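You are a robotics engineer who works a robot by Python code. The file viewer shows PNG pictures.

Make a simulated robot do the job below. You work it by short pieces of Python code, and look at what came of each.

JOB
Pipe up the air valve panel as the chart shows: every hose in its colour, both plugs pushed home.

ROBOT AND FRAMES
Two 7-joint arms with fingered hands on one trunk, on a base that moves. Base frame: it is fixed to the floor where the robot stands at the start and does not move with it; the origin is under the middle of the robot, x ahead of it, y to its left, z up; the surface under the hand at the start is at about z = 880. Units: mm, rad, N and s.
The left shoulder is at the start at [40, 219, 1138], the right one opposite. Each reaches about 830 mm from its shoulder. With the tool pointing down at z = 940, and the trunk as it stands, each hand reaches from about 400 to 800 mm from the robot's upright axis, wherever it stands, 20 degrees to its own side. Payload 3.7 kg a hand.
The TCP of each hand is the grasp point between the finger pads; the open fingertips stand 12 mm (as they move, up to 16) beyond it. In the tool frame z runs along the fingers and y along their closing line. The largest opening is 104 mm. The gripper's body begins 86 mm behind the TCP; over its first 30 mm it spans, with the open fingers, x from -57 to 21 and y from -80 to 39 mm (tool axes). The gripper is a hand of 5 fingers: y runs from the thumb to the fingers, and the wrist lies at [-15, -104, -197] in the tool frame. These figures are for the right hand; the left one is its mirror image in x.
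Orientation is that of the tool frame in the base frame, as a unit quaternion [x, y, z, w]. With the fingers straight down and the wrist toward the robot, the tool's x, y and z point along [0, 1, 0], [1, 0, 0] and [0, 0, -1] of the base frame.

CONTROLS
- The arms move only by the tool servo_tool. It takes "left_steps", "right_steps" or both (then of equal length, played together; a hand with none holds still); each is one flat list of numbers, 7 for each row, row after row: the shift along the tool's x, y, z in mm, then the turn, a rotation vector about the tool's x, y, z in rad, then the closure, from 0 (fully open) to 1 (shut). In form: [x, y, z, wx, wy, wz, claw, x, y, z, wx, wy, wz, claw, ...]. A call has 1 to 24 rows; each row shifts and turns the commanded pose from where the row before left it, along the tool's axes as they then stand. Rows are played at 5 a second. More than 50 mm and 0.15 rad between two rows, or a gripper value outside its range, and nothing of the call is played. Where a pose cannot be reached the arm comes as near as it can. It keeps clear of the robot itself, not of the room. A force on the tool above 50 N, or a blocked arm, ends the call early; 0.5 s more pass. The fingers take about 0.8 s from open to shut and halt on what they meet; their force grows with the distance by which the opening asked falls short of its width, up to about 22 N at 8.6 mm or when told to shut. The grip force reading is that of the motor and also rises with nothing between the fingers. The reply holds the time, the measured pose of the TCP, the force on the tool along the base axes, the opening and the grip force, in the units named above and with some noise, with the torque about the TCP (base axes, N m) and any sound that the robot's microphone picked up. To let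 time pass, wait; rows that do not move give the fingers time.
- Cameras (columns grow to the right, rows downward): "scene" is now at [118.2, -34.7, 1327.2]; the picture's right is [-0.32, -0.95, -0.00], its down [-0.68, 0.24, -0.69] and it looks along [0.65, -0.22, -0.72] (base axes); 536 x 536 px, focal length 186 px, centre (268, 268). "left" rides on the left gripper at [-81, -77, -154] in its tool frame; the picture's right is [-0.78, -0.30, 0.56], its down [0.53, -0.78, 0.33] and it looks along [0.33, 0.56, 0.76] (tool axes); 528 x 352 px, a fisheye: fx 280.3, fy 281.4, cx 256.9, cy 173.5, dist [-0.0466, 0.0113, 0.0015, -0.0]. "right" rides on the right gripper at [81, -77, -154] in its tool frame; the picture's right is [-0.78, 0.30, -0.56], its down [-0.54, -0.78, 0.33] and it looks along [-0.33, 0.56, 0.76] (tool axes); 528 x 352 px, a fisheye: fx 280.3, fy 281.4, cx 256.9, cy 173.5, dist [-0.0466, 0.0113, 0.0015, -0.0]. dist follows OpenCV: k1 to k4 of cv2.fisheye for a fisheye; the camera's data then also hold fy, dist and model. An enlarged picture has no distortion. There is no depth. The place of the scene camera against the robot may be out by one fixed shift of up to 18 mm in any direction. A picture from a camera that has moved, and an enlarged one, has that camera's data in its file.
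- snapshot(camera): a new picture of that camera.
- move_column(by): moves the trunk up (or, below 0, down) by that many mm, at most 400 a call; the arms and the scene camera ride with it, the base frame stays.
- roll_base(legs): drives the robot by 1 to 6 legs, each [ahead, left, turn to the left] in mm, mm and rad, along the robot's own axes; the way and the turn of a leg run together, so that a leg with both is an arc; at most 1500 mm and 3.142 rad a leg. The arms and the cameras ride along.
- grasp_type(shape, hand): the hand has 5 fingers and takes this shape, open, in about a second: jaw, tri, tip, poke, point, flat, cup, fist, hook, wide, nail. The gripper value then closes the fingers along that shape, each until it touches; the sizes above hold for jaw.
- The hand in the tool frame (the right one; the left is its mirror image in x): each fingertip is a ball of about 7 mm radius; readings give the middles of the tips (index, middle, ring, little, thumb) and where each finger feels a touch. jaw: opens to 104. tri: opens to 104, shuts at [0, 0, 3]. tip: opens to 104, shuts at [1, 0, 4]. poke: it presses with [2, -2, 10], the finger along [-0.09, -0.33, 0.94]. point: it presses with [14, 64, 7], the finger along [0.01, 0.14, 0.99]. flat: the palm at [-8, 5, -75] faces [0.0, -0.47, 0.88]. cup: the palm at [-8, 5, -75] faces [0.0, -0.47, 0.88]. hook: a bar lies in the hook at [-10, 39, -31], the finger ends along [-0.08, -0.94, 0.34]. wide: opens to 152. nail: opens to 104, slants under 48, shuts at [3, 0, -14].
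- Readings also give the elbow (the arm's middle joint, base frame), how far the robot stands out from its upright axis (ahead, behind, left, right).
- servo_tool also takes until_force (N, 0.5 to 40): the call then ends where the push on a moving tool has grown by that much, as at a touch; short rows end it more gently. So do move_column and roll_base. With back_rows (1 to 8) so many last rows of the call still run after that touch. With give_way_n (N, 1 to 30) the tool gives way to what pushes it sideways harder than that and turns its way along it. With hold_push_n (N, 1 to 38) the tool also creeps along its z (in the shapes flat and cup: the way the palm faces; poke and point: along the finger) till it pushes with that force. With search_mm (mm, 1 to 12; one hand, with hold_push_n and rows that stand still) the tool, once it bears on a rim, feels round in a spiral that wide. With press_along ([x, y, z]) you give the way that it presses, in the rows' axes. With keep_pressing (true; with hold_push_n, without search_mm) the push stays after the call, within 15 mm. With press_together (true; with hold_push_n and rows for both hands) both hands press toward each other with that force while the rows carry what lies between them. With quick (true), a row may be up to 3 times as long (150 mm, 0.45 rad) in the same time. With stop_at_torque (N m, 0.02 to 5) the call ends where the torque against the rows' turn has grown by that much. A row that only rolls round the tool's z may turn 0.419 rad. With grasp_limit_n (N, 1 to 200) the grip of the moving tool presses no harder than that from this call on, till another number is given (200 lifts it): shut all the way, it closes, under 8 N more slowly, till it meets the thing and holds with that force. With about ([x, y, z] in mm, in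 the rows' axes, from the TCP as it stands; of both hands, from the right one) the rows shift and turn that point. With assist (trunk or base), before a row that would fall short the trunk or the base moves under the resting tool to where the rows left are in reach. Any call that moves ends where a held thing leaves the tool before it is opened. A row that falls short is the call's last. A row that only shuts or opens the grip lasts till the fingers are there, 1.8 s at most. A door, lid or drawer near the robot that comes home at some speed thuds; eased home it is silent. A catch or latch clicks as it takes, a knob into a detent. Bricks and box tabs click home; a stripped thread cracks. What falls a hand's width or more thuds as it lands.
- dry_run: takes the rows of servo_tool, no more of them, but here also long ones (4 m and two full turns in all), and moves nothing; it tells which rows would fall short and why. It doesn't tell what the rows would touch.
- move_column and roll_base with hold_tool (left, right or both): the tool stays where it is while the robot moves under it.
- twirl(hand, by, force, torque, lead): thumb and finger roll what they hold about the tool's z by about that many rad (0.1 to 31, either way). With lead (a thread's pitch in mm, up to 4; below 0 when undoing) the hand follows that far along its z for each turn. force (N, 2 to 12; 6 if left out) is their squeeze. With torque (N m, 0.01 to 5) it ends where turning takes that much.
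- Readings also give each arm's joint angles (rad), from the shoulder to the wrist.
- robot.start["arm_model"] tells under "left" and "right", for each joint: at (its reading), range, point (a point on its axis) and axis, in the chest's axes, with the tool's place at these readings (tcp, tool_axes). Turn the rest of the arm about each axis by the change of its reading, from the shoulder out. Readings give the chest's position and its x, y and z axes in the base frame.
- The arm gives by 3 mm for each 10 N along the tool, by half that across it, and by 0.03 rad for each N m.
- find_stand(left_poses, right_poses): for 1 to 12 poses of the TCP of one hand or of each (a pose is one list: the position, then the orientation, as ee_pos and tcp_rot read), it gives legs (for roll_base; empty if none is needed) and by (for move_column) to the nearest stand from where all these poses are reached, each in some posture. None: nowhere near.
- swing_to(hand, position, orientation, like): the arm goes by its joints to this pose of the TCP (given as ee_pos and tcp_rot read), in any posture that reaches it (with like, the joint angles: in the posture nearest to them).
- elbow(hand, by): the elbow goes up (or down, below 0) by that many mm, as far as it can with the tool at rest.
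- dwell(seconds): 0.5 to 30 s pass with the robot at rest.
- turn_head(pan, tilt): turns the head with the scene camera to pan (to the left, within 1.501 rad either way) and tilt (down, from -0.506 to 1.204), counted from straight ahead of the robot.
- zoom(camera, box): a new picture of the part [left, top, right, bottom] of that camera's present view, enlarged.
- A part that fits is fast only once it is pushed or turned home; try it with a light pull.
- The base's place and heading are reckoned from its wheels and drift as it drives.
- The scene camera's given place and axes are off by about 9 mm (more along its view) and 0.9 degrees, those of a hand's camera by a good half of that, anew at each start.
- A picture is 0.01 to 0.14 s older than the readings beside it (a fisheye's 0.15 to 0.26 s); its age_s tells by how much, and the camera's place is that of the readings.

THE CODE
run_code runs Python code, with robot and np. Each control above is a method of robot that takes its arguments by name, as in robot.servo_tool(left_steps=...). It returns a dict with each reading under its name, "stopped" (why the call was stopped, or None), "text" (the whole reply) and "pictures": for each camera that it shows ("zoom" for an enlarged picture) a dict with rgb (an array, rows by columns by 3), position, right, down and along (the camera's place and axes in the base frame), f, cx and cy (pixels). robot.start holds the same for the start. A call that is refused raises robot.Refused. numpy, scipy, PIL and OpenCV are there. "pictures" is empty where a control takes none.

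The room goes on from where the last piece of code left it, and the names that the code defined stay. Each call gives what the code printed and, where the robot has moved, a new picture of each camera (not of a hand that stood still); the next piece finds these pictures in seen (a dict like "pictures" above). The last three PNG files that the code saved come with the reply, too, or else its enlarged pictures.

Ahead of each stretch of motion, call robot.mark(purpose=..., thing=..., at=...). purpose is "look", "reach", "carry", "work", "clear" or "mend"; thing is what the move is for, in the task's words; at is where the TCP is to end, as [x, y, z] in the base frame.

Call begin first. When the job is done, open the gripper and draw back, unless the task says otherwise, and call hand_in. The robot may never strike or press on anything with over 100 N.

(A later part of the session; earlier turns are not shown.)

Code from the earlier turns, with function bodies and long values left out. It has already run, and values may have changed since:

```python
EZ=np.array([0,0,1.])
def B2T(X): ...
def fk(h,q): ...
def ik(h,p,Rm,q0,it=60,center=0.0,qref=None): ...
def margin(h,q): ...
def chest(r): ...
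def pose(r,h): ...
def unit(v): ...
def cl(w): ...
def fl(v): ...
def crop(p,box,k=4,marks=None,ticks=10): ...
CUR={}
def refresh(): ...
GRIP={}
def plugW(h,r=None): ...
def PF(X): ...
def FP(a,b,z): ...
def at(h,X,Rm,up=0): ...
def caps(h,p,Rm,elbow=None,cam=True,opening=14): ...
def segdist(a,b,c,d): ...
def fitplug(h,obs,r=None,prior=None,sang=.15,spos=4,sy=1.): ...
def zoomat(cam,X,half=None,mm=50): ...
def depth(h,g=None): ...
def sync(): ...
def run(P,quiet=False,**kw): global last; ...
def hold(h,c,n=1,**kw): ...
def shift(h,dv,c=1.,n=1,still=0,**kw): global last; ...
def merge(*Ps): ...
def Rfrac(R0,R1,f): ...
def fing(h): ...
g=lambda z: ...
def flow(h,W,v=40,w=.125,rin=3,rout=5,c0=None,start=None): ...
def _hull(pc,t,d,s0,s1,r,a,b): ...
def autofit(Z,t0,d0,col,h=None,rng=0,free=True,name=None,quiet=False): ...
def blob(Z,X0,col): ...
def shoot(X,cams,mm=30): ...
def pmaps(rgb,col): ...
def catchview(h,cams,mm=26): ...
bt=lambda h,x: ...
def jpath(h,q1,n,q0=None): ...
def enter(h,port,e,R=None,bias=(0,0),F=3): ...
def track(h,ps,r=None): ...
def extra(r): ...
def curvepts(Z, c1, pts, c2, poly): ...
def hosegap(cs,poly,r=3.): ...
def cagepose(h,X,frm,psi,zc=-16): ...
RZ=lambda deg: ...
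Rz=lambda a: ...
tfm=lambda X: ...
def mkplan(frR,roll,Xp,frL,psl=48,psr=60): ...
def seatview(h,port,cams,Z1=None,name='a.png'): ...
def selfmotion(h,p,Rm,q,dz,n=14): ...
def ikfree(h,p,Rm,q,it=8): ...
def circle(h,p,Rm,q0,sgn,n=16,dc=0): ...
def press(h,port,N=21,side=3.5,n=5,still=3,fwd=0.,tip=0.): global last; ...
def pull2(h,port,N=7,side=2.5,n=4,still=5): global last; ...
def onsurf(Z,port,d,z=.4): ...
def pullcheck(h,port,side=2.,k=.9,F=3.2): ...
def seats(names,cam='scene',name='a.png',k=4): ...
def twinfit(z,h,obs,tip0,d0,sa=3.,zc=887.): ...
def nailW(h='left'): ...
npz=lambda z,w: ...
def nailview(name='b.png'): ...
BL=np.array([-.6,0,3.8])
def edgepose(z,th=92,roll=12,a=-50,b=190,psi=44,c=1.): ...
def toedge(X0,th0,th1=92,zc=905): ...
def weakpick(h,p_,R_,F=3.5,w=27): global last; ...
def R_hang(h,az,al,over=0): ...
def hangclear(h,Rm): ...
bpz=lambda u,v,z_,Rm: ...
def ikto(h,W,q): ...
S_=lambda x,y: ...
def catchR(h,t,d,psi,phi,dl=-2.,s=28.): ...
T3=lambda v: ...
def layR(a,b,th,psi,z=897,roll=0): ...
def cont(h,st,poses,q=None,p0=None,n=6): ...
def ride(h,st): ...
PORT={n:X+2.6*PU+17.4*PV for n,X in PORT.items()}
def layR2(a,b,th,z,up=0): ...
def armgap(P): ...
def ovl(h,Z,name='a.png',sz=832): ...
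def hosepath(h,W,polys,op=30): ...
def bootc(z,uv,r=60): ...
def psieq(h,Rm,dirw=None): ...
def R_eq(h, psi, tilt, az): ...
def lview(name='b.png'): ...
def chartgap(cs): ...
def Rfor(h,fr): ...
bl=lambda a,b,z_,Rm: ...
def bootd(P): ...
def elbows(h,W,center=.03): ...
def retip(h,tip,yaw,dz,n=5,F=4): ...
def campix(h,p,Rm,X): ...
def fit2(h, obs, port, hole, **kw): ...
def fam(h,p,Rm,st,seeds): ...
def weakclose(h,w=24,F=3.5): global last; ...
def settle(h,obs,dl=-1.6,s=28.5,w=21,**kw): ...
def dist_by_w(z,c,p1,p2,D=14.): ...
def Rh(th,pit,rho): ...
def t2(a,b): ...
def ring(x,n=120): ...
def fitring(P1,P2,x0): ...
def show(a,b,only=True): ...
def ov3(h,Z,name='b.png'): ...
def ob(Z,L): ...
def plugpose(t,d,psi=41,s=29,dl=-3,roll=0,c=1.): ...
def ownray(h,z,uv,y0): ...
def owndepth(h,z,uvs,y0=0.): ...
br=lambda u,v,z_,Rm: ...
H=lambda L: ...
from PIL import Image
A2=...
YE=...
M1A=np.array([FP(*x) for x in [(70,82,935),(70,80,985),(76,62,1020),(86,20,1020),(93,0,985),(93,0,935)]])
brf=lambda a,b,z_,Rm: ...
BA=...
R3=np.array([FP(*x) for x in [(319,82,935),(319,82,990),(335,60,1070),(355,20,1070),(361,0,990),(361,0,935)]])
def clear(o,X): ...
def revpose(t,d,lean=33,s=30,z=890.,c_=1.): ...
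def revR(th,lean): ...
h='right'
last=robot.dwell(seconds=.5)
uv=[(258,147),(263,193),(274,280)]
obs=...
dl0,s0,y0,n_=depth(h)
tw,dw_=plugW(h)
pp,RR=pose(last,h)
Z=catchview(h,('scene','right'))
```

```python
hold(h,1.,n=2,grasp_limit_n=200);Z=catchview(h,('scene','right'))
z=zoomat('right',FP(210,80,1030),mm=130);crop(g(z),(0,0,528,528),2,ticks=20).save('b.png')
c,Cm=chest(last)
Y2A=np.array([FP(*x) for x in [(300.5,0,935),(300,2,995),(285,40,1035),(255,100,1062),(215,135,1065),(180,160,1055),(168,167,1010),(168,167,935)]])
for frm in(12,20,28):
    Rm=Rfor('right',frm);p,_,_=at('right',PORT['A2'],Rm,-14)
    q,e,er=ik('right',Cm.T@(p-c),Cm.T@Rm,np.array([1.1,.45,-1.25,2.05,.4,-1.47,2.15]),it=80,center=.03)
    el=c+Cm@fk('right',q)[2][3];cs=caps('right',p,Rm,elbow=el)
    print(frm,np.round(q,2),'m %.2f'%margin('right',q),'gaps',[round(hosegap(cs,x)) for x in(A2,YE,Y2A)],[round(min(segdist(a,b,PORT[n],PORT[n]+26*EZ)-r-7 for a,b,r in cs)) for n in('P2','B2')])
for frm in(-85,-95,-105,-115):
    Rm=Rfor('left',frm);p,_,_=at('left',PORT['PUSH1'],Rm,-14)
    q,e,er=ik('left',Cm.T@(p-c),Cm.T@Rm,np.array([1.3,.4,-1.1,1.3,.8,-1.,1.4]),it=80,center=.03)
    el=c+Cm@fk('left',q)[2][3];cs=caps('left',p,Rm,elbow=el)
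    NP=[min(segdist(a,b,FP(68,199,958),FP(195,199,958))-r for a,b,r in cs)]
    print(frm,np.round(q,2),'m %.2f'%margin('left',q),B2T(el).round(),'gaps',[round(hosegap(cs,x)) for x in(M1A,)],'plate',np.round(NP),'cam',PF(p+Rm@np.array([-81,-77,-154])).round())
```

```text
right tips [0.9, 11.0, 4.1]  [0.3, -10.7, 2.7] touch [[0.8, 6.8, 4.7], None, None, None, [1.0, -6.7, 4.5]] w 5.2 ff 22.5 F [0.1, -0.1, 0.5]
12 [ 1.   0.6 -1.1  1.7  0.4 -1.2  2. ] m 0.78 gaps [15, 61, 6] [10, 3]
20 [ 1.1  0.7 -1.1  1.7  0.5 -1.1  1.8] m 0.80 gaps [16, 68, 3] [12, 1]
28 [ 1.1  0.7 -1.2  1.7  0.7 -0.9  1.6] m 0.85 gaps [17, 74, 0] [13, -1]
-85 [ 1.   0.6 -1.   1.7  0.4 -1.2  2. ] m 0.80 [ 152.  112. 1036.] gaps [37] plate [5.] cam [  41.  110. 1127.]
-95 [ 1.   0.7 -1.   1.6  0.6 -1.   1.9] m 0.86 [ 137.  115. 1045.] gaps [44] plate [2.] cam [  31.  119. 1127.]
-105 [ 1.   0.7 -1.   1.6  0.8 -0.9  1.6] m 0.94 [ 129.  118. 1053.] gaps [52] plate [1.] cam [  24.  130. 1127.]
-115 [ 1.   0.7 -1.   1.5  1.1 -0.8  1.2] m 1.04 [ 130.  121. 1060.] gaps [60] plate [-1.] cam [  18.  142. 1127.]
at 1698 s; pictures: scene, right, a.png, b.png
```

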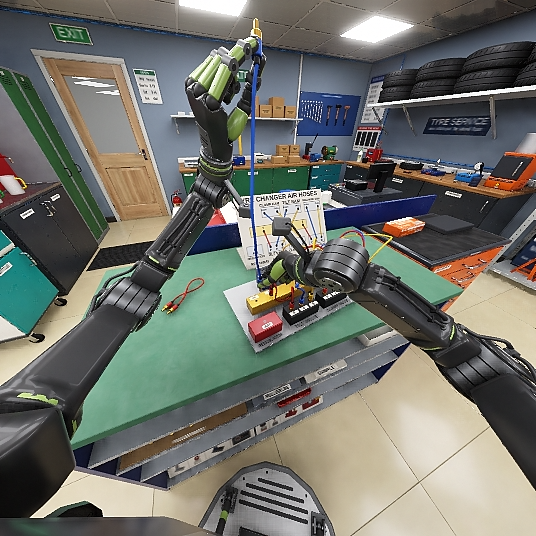

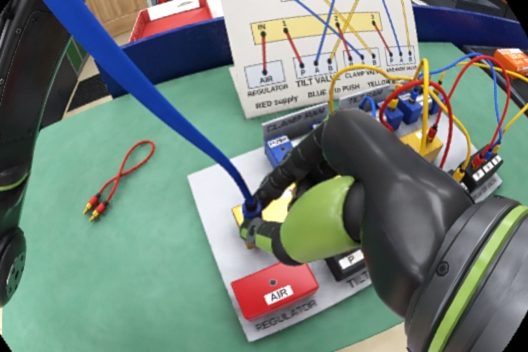

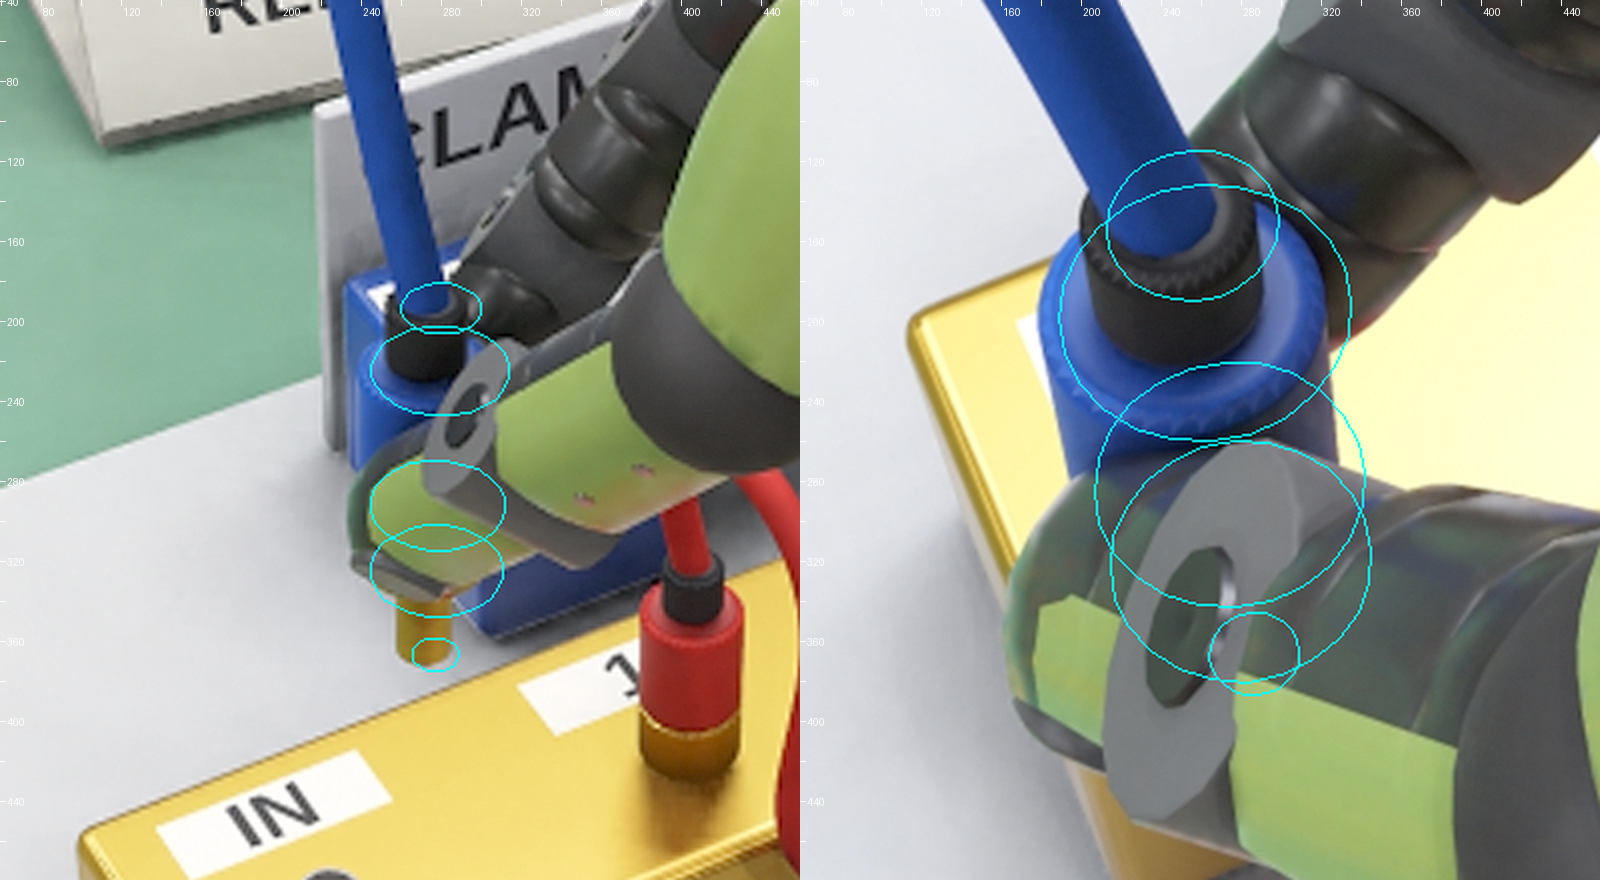

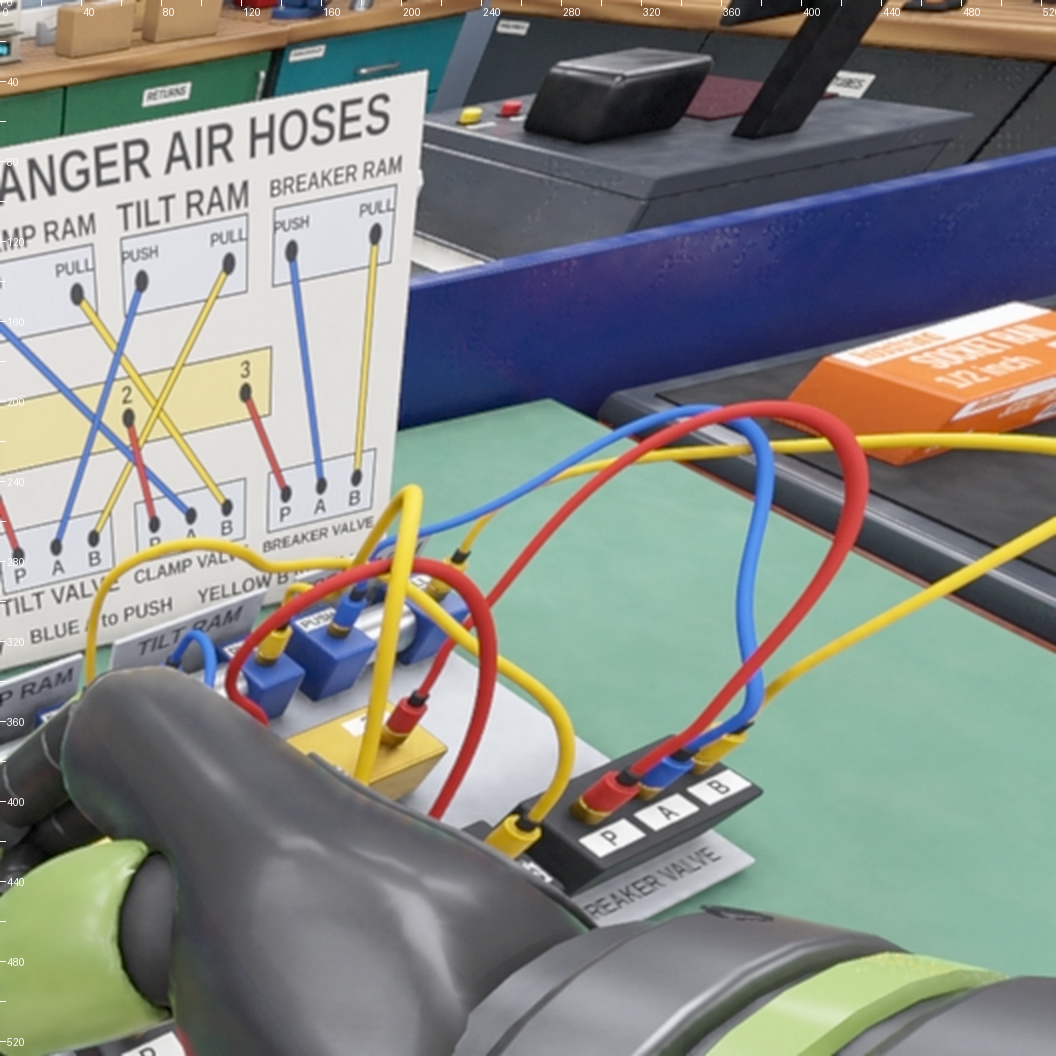

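```python
owndepth(h,Z['right'],[(245,150),(251,196)],y0=0.1)
Za=Z;last=robot.dwell(seconds=2);sync();Z=catchview(h,('scene','right'));print(bootc(Za['right'],(245,165),60),bootc(Z['right'],(245,165),60))
```

```text
[1.1, 1.2] [array([10.2,  0.1, -6.1]), array([4.7, 0.1, 0.7])]
  right tips [0.9, 11.0, 4.1]  [0.1, -9.8, 2.9] touch [[1.0, 6.9, 5.9], None, None, None, [0.3, -5.5, 4.6]] w 5.2 ff 22.2 F [0.6, 0.1, 0.6]
[251.8 178.8] [252.7 177.9]
at 1700 s; pictures: scene, a.png
```

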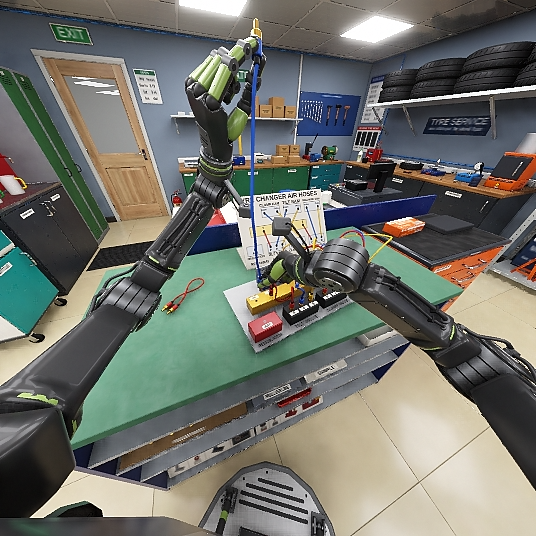

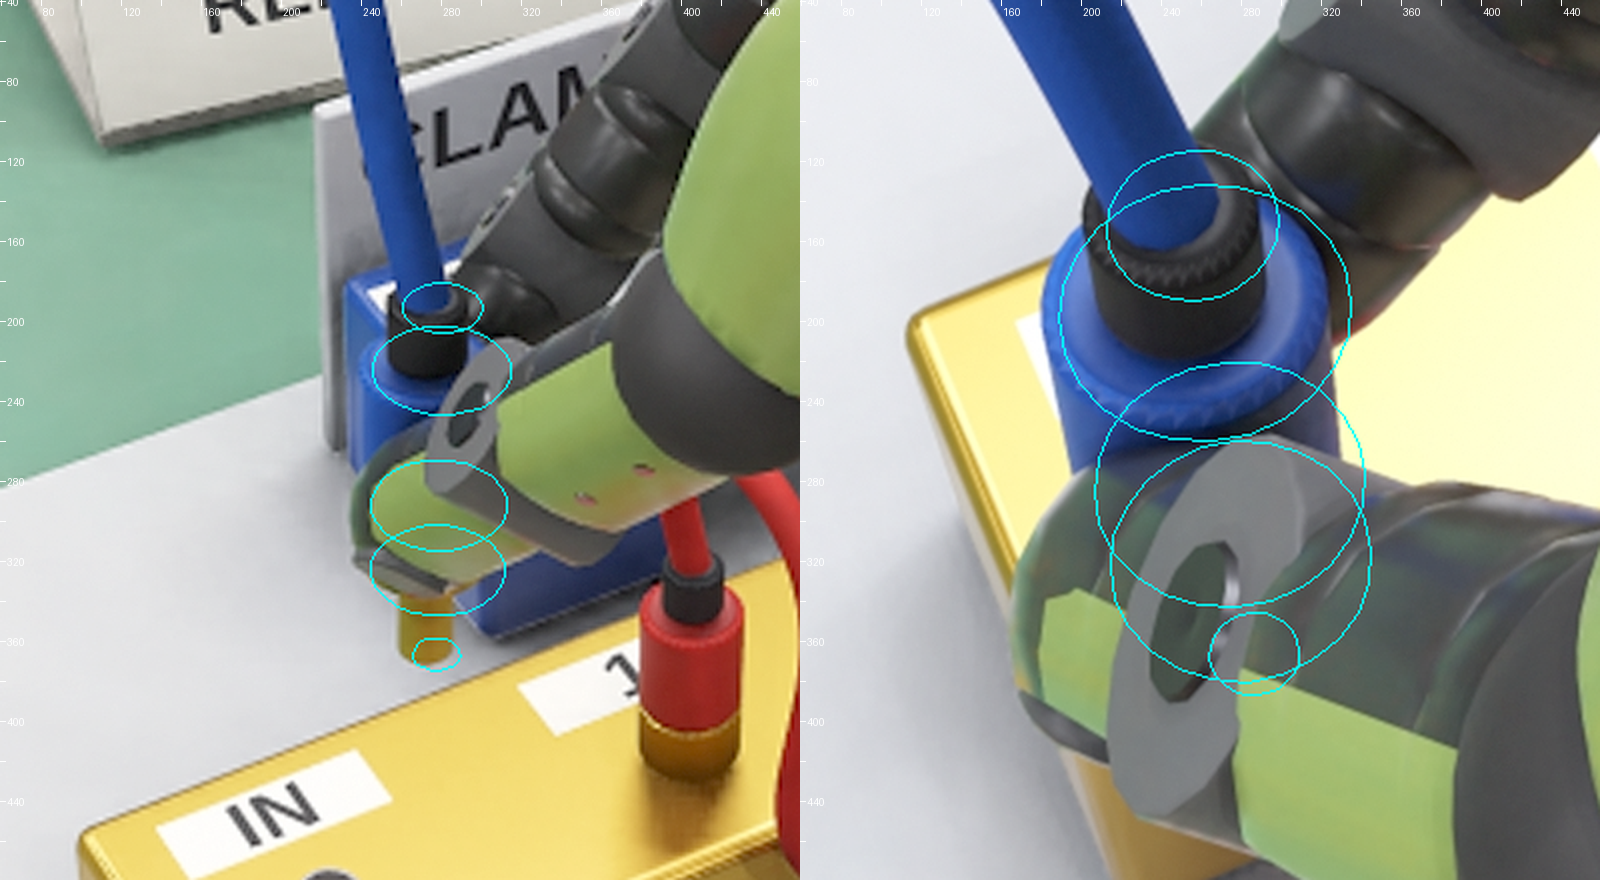

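```python
robot.mark(purpose='mend',thing='hanging blue plug: take it deeper in the tips',at=fl(pose(last,h)[0]))
tw,dw_=plugW(h);pp,RR=pose(last,h)
shift(h,RR@(.8*n_+np.array([0,-1.3,0])),c=cl(20),n=2,still=2);last=robot.dwell(seconds=2);sync();pp,RR=pose(last,h);GRIP[h]=(RR.T@(tw-pp),RR.T@dw_);depth(h)
Za=catchview(h,('scene','right'));last=robot.dwell(seconds=.5);sync();Z=catchview(h,('scene','right'));print(bootc(Za['right'],(245,165),60),bootc(Z['right'],(245,165),60))
```

```text
right depth offset -0.3 (+ is outward), grip 29.1 from tip, y 0.8
  right tips [-0.1, 16.4, 3.9]  [0.2, -18.1, 3.2] touch None w 20.1 ff 0.0 F [0.1, 0.0, 0.3]
  right tips [-0.1, 16.4, 3.9]  [0.2, -18.1, 3.2] touch None w 20.1 ff 0.1 F [0.4, -0.3, 0.3]
[263.4 186.8] [262.8 187.9]
at 1705 s; pictures: scene, right, a.png
```

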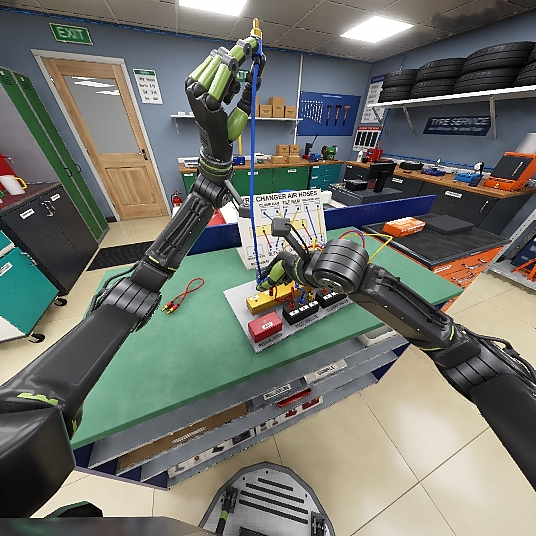

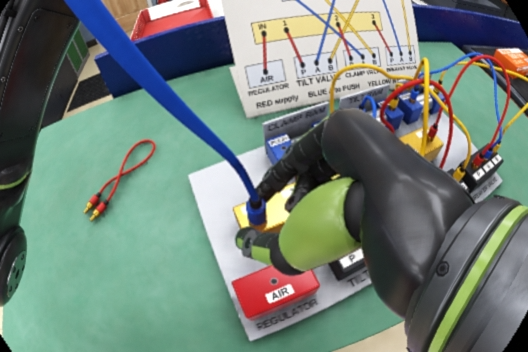

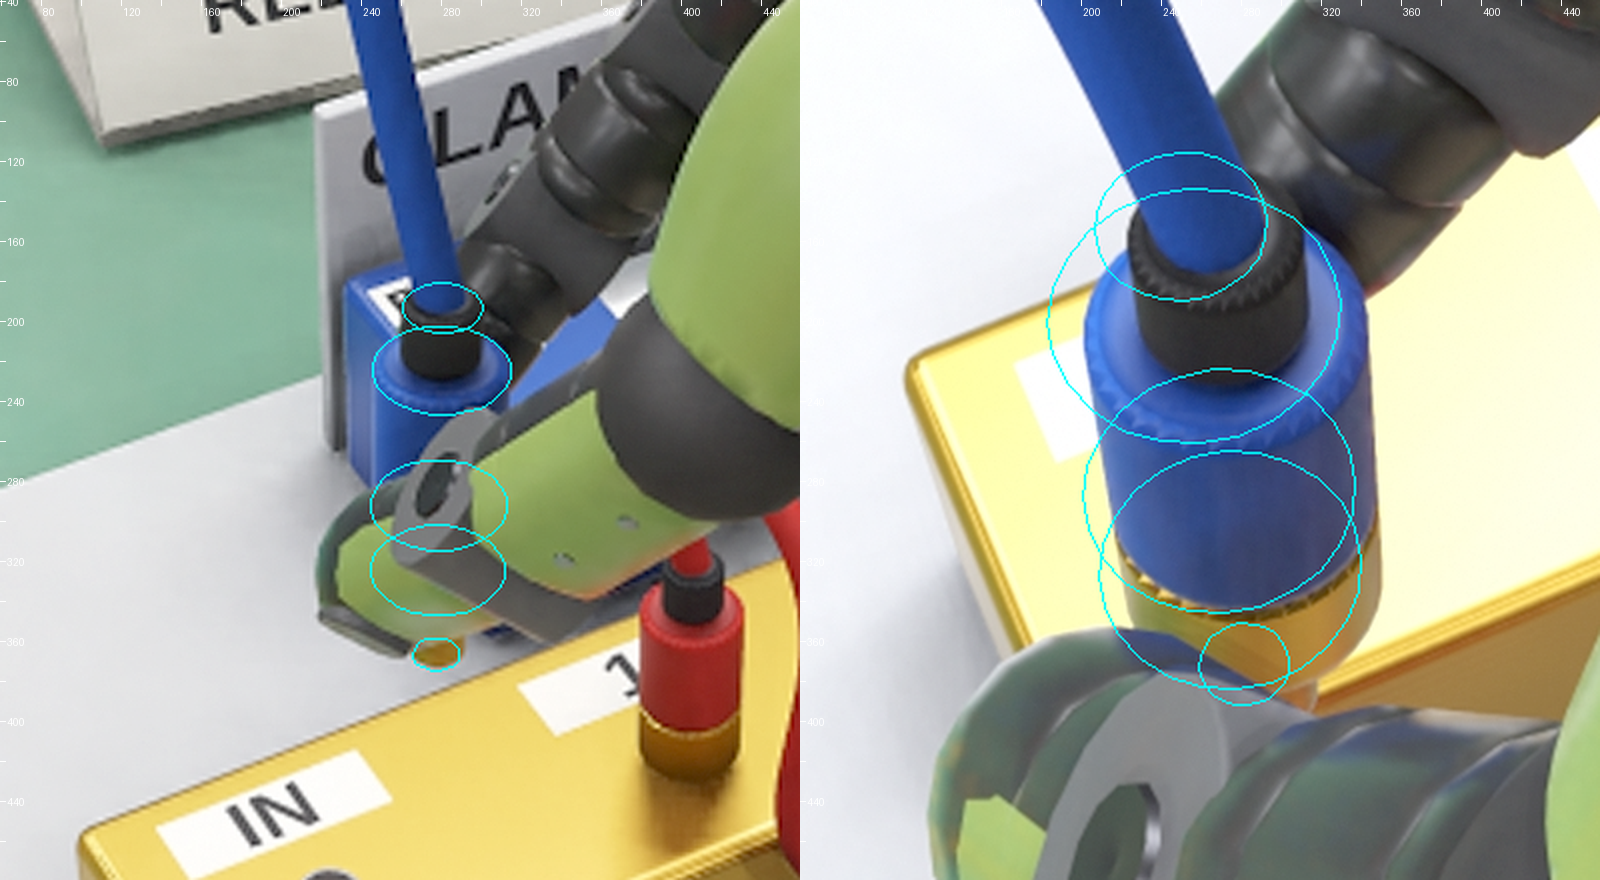

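```python
uv=[(267,160),(272,205),(283,292)]
obs=[(Z['right'],'right',s_,x) for s_,x in zip((47,40,22.5),uv)]+[(Z['scene'],'scene',47,(281,194)),(Z['scene'],'scene',0,(279,367))]
fitplug(h,obs,spos=4,sy=4,sang=.15);dl0,s0,y0,n_=depth(h)
for y_ in(-1.,0.,1): owndepth(h,Z['right'],uv,y0=y_)
```

```text
right tip [-17.9   0.1  25. ] centre [ 1.  -0.3  1.7] y0 -0.9 psi 39.1 side 0.7 res/sigma [-0.9  0.1 -1.  -0.5 -1.  -0.7  1.1  0.3  0.2  0.1]
   right depth offset -1.0 (+ is outward), grip 28.1 from tip, y -0.3
[-2.4, -2.4, -2.6] [array([ 11.6,  -1. , -13.5]), array([ 6.5, -1. , -7.3]), array([-4.6, -1. ,  6.1])]
[-2.0, -2.0, -2.1] [array([ 10.8,   0. , -11.9]), array([ 5.7,  0. , -5.5]), array([-5.6,  0. ,  8. ])]
[-1.5, -1.5, -1.7] [array([ 10. ,   1. , -10.3]), array([ 4.8,  1. , -3.8]), array([-6.6,  1. ,  9.9])]
at 1705 s; pictures: none, as the robot has not moved
```

```python
r_=robot.zoom(camera='right',box=[225,185,285,245]);print([k for k in r_.keys()][:12])
for i in range(4):
    r_=robot.zoom(camera='right',box=[225,185,285,245]);z=r_['pictures']['zoom']
    if 'right_ee_pos' in r_:
        p_,R_=pose(r_,'right');print(R_.T@(np.array(z['position'])-p_),R_.T@np.array(z['along']))
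    p_,R_=pose(last,'right');print('  last',R_.T@(np.array(z['position'])-p_),np.array2string(R_.T@np.array(z['along']),precision=4))
```

```text
['stopped', 'text', '7.03 times; it has an f, cx and cy of its own', 'pictures']
  last [  81.   -77.4 -153.6] [-0.3347  0.5565  0.7605]
  last [  81.   -77.4 -153.6] [-0.3347  0.5565  0.7605]
  last [  81.   -77.4 -153.6] [-0.3347  0.5565  0.7605]
  last [  81.   -77.4 -153.6] [-0.3347  0.5565  0.7605]
at 1705 s; pictures: 5790_zoom.png, 5791_zoom.png, 5792_zoom.png
```

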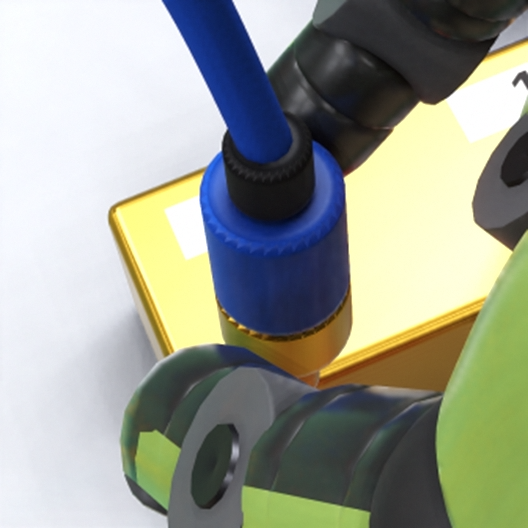

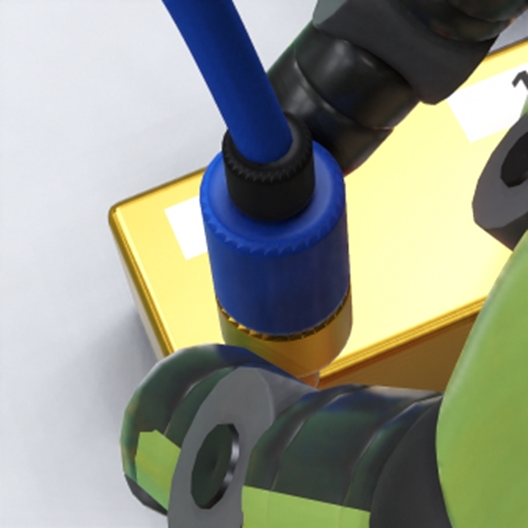

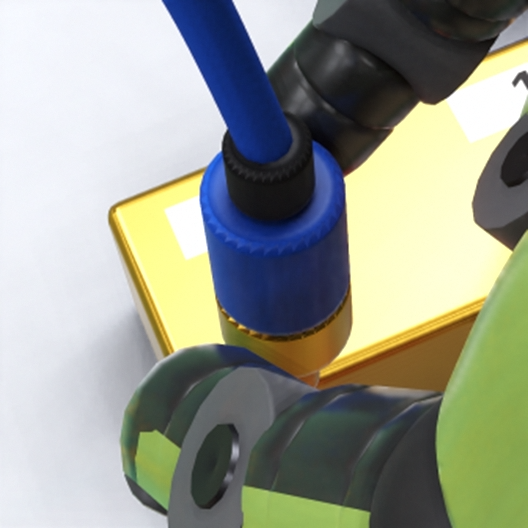

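```python
hold(h,1.,n=2,grasp_limit_n=200);Z=catchview(h,('scene','right'))
```

```text
right tips [1.1, 8.7, 4.0]  [-0.2, -13.2, 3.1] touch [[1.0, 5.2, 3.9], None, None, None, [0.9, -9.2, 2.8]] w 8.1 ff 22.2 F [-0.4, 0.0, 0.2]
at 1706 s; pictures: scene, right, a.png
```

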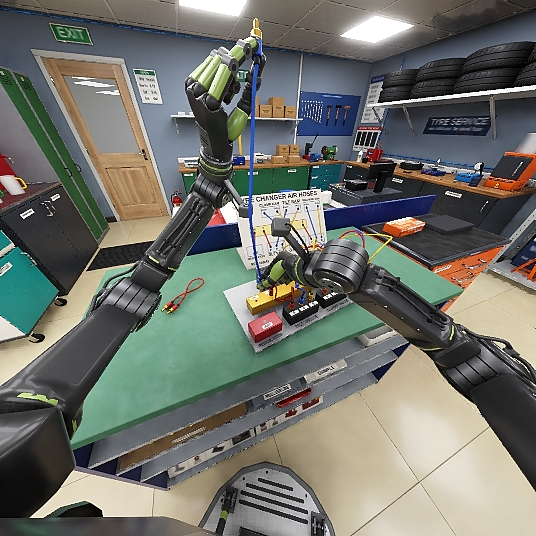

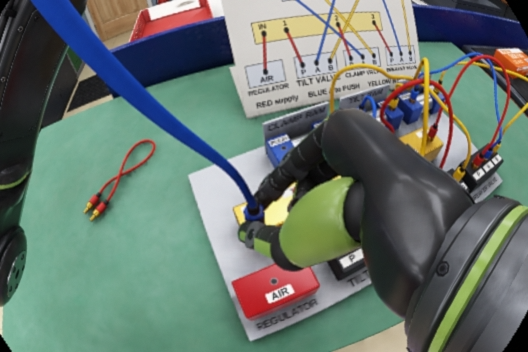

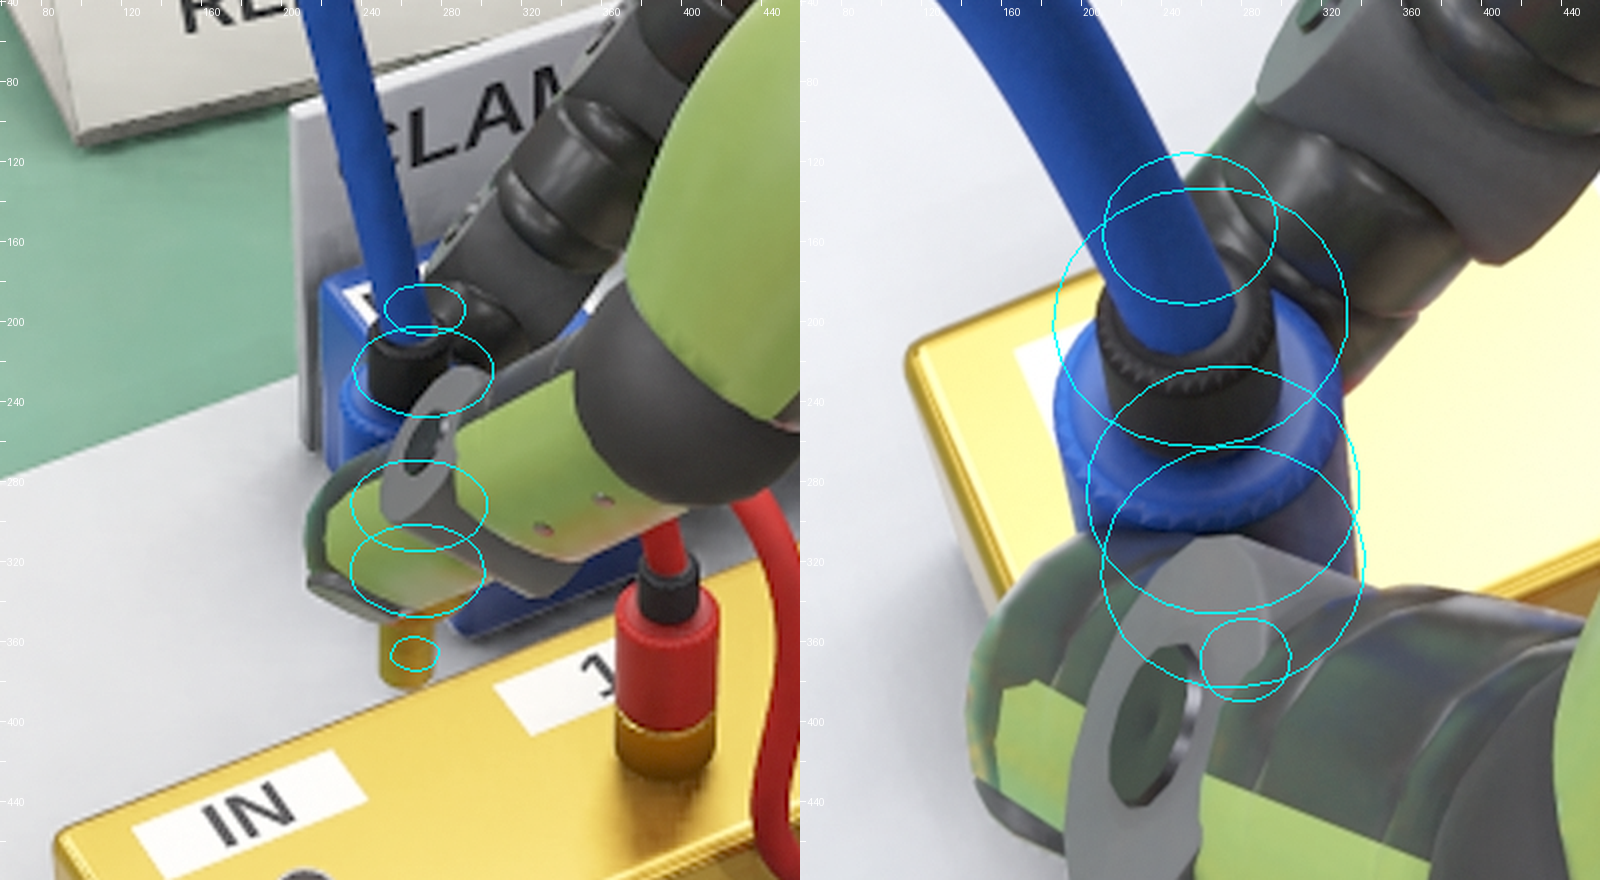

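```python
import linecache
h='right';print(Z.keys())
fitplug('right',[(Z['scene'],'scene',0,(263,376)),(Z['scene'],'scene',47,(264,210)),(Z['right'],'right',47,(253,199)),(Z['right'],'right',40,(260,243))],sy=1.,spos=3,sang=.15);depth('right');owndepth('right',Z['right'],[(253,199),(260,243)],y0=-2.1)
refresh();print(PF(plugW('right')[0]),plugW('right')[1],PF(plugW('left')[0]),plugW('left')[1])
z=zoomat('scene',FP(100,60,1150),mm=330);Image.fromarray(z['rgb']).resize((1000,1000),Image.LANCZOS).save('a.png')
z=zoomat('scene',FP(180,80,960),mm=230);Image.fromarray(z['rgb']).resize((1000,1000),Image.LANCZOS).save('b.png')
```

```text
dict_keys(['scene', 'right'])
right tip [-18.5  -1.   26.8] centre [ 0.3 -2.8  3.5] y0 -2.1 psi 38.8 side 3.4 res/sigma [ 0.1 -0.   1.   0.5 -0.9 -0.5 -1.  -1.3]
   right depth offset -0.5 (+ is outward), grip 29.8 from tip, y -2.7
[-0.9, -1.1] [array([ 8.3, -2.1, -7.1]), array([ 2.8, -2.1, -0.7])]
[  -3.8   16.  1035.7] [-0.   0.1 -1. ] [   8.6   44.  1480.8] [0.2 0.4 0.9]
at 1706 s; pictures: a.png, b.png
```

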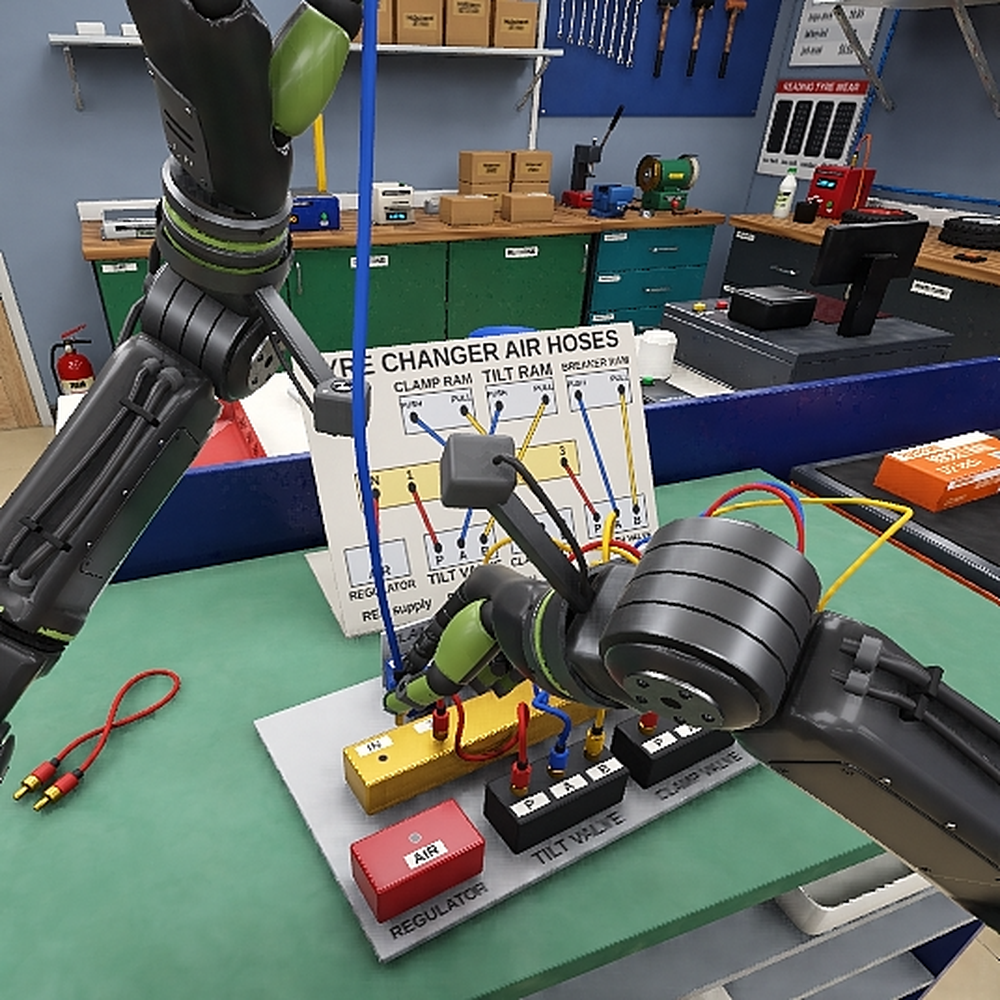

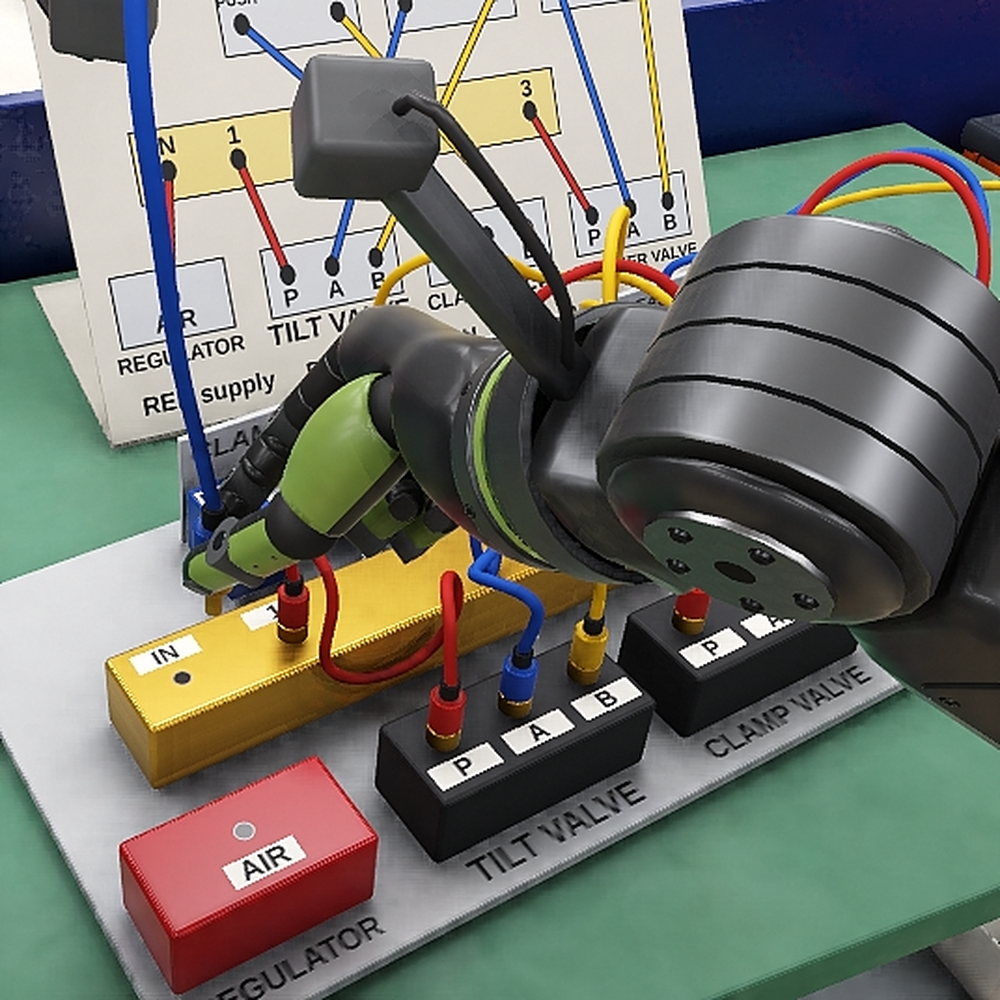

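```python
c,Cm=chest(last);print(GRIP['left'],BL);depth('left')
for nm,M in (('A2',A2),('YE',YE),('Y2A',Y2A),('BA',BA),('M1A',M1A)): print(nm,[tuple(int(v) for v in PF(x)) for x in M[::max(1,len(M)//9)]])
for frm in(5,13,20,28):
    Rm=Rfor('right',frm);p,_,_=at('right',PORT['A2'],Rm,-14)
    q,e,er=ik('right',Cm.T@(p-c),Cm.T@Rm,np.array([1.1,.45,-1.25,2.05,.4,-1.47,2.15]),it=80,center=.03)
    el=c+Cm@fk('right',q)[2][3];cs=caps('right',p,Rm,elbow=el);o=np.array(CUR['scene']['position']);Xp=PORT['A2']+3*EZ;cs4=caps('right',p+18*EZ,Rm,elbow=el)
    print(frm,np.round(q,2),'e %.1f m %.2f'%(e,margin('right',q)),B2T(el).round(),'gaps',[round(hosegap(cs,x)) for x in(A2,YE,Y2A,R3)],'cam',PF(p+Rm@np.array([81,-77,-154])).round(),'view',round(min(segdist(Xp+12*unit(o-Xp),o,x,y)-r for x,y,r in cs4)))
for frm in(-75,-85,-95,-105,-115):
    Rm=Rfor('left',frm);p,_,_=at('left',PORT['PUSH1'],Rm,-14)
    q,e,er=ik('left',Cm.T@(p-c),Cm.T@Rm,np.array([1.3,.4,-1.1,1.3,.8,-1.,1.4]),it=80,center=.03)
    el=c+Cm@fk('left',q)[2][3];cs=caps('left',p,Rm,elbow=el)
    NP=[min(segdist(a,b,FP(60,199,958),FP(330,199,958))-r for a,b,r in cs)]
    print(frm,np.round(q,2),'e %.1f m %.2f'%(e,margin('left',q)),B2T(el).round(),'gaps',[round(hosegap(cs,x)) for x in(Y2A,BA,M1A)],'plate',np.round(NP),'cam',PF(p+Rm@np.array([-81,-77,-154])).round())
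```

```text
(array([23.9,  4.5, 26.6]), array([0.7, 0.1, 0.7])) [-0.6  0.   3.8]
   left depth offset -1.0 (+ is outward), grip 33.8 from tip, y -0.1
A2 [(206, 81, 935), (203, 77, 972), (203, 79, 995), (193, 83, 1008), (175, 79, 1025), (151, 67, 1058), (157, 67, 1078), (193, 58, 1094), (215, 53, 1084), (228, 29, 1055), (228, 11, 1015), (227, 0, 935)]
YE [(166, 0, 935), (167, 4, 1008), (179, 21, 1037), (184, 38, 1064), (189, 54, 1090), (198, 66, 1102), (220, 85, 1110), (265, 125, 1031), (280, 148, 1005), (301, 167, 965), (302, 167, 935)]
Y2A [(300, 0, 935), (300, 2, 995), (285, 39, 1035), (255, 100, 1062), (215, 135, 1065), (180, 160, 1055), (167, 167, 1010), (167, 167, 935)]
BA [(129, 0, 935), (129, 0, 985), (125, 15, 1015), (134, 49, 1000), (165, 90, 960), (195, 125, 1010), (217, 155, 1020), (224, 167, 985), (224, 167, 935)]
M1A [(69, 82, 935), (69, 80, 985), (75, 62, 1020), (86, 20, 1020), (92, 0, 985), (92, 0, 935)]
5 [ 1.1  0.6 -1.1  1.7  0.4 -1.3  2.1] e 0.0 m 0.68 [ 809. -277. 1052.] gaps [15, 58, 7, 57] cam [ 203.  -41. 1124.] view 10
13 [ 1.1  0.6 -1.1  1.7  0.5 -1.2  1.9] e 0.0 m 0.81 [ 818. -290. 1059.] gaps [16, 65, 4, 51] cam [ 209.  -49. 1124.] view 9
20 [ 1.1  0.7 -1.1  1.7  0.6 -1.1  1.8] e 0.0 m 0.84 [ 825. -298. 1067.] gaps [17, 70, 1, 46] cam [ 216.  -55. 1124.] view 9
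28 [ 1.1  0.7 -1.2  1.6  0.8 -0.9  1.6] e 0.0 m 0.89 [ 831. -304. 1076.] gaps [18, 76, -3, 41] cam [ 224.  -61. 1124.] view 9
-75 [ 1.   0.5 -1.   1.7  0.3 -1.4  2.2] e 0.0 m 0.63 [ 174.  109. 1027.] gaps [64, 85, 30] plate [8.] cam [  52.  102. 1127.]
-85 [ 1.   0.6 -1.   1.7  0.4 -1.2  2. ] e 0.0 m 0.80 [ 152.  112. 1036.] gaps [66, 88, 37] plate [5.] cam [  41.  110. 1127.]
-95 [ 1.   0.7 -1.   1.6  0.6 -1.   1.9] e 0.0 m 0.86 [ 137.  115. 1045.] gaps [66, 89, 44] plate [2.] cam [  31.  119. 1127.]
-105 [ 1.   0.7 -1.   1.6  0.8 -0.9  1.6] e 0.0 m 0.94 [ 129.  118. 1053.] gaps [64, 91, 52] plate [1.] cam [  24.  130. 1127.]
-115 [ 1.   0.7 -1.   1.5  1.1 -0.8  1.2] e 0.0 m 1.04 [ 130.  121. 1060.] gaps [62, 93, 60] plate [-1.] cam [  18.  142. 1127.]
at 1706 s; pictures: none, as the robot has not moved
```

```python
Rl0=pose(last,'left')[1];Rr0=pose(last,'right')[1];RRf=Rfor('right',11);RLf=Rfor('left',-88)
pE=at('left',PORT['PUSH1'],RLf,130)[0];q1,e,er=ik('left',Cm.T@(pE-c),Cm.T@RLf,np.array([1.3,.4,-1.1,1.4,.4,-1.2,1.9]),it=80,center=0.);print(q1.round(2),B2T(c+Cm@fk('left',q1)[2][3]))
qS,e,er=ik('left',Cm.T@(bl(85,15,1430,Rl0)[0]-c),Cm.T@Rl0,np.array(last['left_joint angles']),it=80,center=0.);print(qS.round(2))
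RJ=[Cm@fk('left',qS+(q1-qS)*f)[1] for f in np.arange(1,9)/8]
posL=[(106,32,1408),(122,54,1385),(133,78,1353),(138,100,1313),(136,122,1263),(126,142,1205),(110,158,1142),(94,167.5,1080)]
WpL=[bl(45,22,1448,Rl0),bl(85,18,1430,Rl0)]+[bl(*x,b) for x,b in zip(posL,RJ)]
PL1=flow('left',WpL[:6],v=17,w=.115,rin=3,rout=3)
PR1=flow('right',[at('right',FP(45,-35,1084),Rfrac(Rr0,RRf,.2)),at('right',FP(145,-58,1098),Rfrac(Rr0,RRf,.55)),at('right',FP(215,-48,1102),Rfrac(Rr0,RRf,.85)),at('right',FP(252,-22,1095),RRf)],v=17,rin=3,rout=5)
P=merge({'left':PL1},{'right':PR1});print(len(PL1),len(PR1));qL=track('left',P['left']);track('right',P['right']);print(armgap(P));print(bootd(P));elbows('left',P['left'],0.);hosepath('right',P['right'][::3],[A2,YE,Y2A,R3],op=14);hosepath('left',P['left'][::3],[A2,YE],op=14)
```

```text
[ 1.3  0.6 -0.9  1.7  0.7 -1.4  1.9] [ 166.2  140.2 1110.3]
[ 1.2  0.2 -0.7  1.2  0.3  1.2  0.2]
22 22
  track left end [ 1.07  0.51 -0.59  1.7   0.78 -0.27  0.75] min margin 0.64 maxerr 0.0 elbow over table z 1058
  track right end [ 1.38  0.62 -0.99  1.81  0.79 -1.56  1.87] min margin 0.36 maxerr 0.0 elbow over table z 9999
[71, 76, 78, 74, 71, 69, 69, 76, 88, 100, 117, 135, 150, 153, 155, 155, 154, 152, 149, 148, 147, 147]
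[355, 349, 339, 328, 315, 302, 292, 284, 279, 276, 275, 276, 278, 280, 282, 285, 289, 292, 293, 293, 292, 292]
[[ 219  250  281  245  215  193  185  187]
 [ 131  127  118  124  129  131  127  124]
 [1087 1095 1098 1082 1079 1079 1067 1060]]
[[ 103  117  130  120  108   96   86   77]
 [ 108  120  129  116  101   99   95   90]
 [ 189  207  210  195  167  136  109   97]
 [ 253  257  246  222  191  155  116  100]
 [1017 1033 1047 1055 1062 1071 1075 1077]]
[[ 214  189  151  174  193  211  215  206]
 [ 229  200  159  190  214  226  211  199]
 [1040 1048 1051 1035 1032 1032 1020 1011]]
at 1706 s; pictures: none, as the robot has not moved
```

```python
robot.mark(purpose='carry',thing='blue hose for clamp valve A to clamp ram PUSH',at=fl(P['left'][-1][0]))
run(P);fing('left');fing('right');print(B2T(np.array(last['left_elbow'])),np.round(last['left_joint angles'],2),np.round(last['right_joint angles'],2));refresh()
z=zoomat('scene',FP(170,60,1170),mm=230);Image.fromarray(z['rgb']).resize((1000,1000),Image.LANCZOS).save('a.png')
seats(['B1','P2','B2','M2','M3','PUSH2','PULL2','PULL1'],cam='right',name='b.png')
seats(['P1','A1','B1','P2','B2','P3','M2','PULL1'],cam='scene',name='c.png')
```

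```text
left err [0.8 1.  2.3] rot 0.008
   right err [-0.1  1.2  2.2] rot 0.003
  left tips [-0.4, 10.7, 3.6]  [-0.4, -11.3, 2.3] touch [[-0.9, 7.3, 4.2], None, None, None, [-1.2, -6.9, 2.9]] w 8.5 ff 22.1 F [0.8, 0.3, -0.3]
  right tips [1.1, 8.7, 4.0]  [0.5, -12.6, 2.2] touch [[0.9, 4.9, 3.1], None, None, None, [1.5, -8.1, 2.7]] w 8.3 ff 22.1 F [0.2, 0.2, 0.2]
[ 191.6  119.6 1056.5] [ 1.1  0.5 -0.6  1.7  0.8 -0.3  0.7] [ 1.3  0.5 -0.8  1.8  0.7 -1.7  1.8]
at 1712 s; pictures: scene, right, left, a.png, b.png, c.png
```

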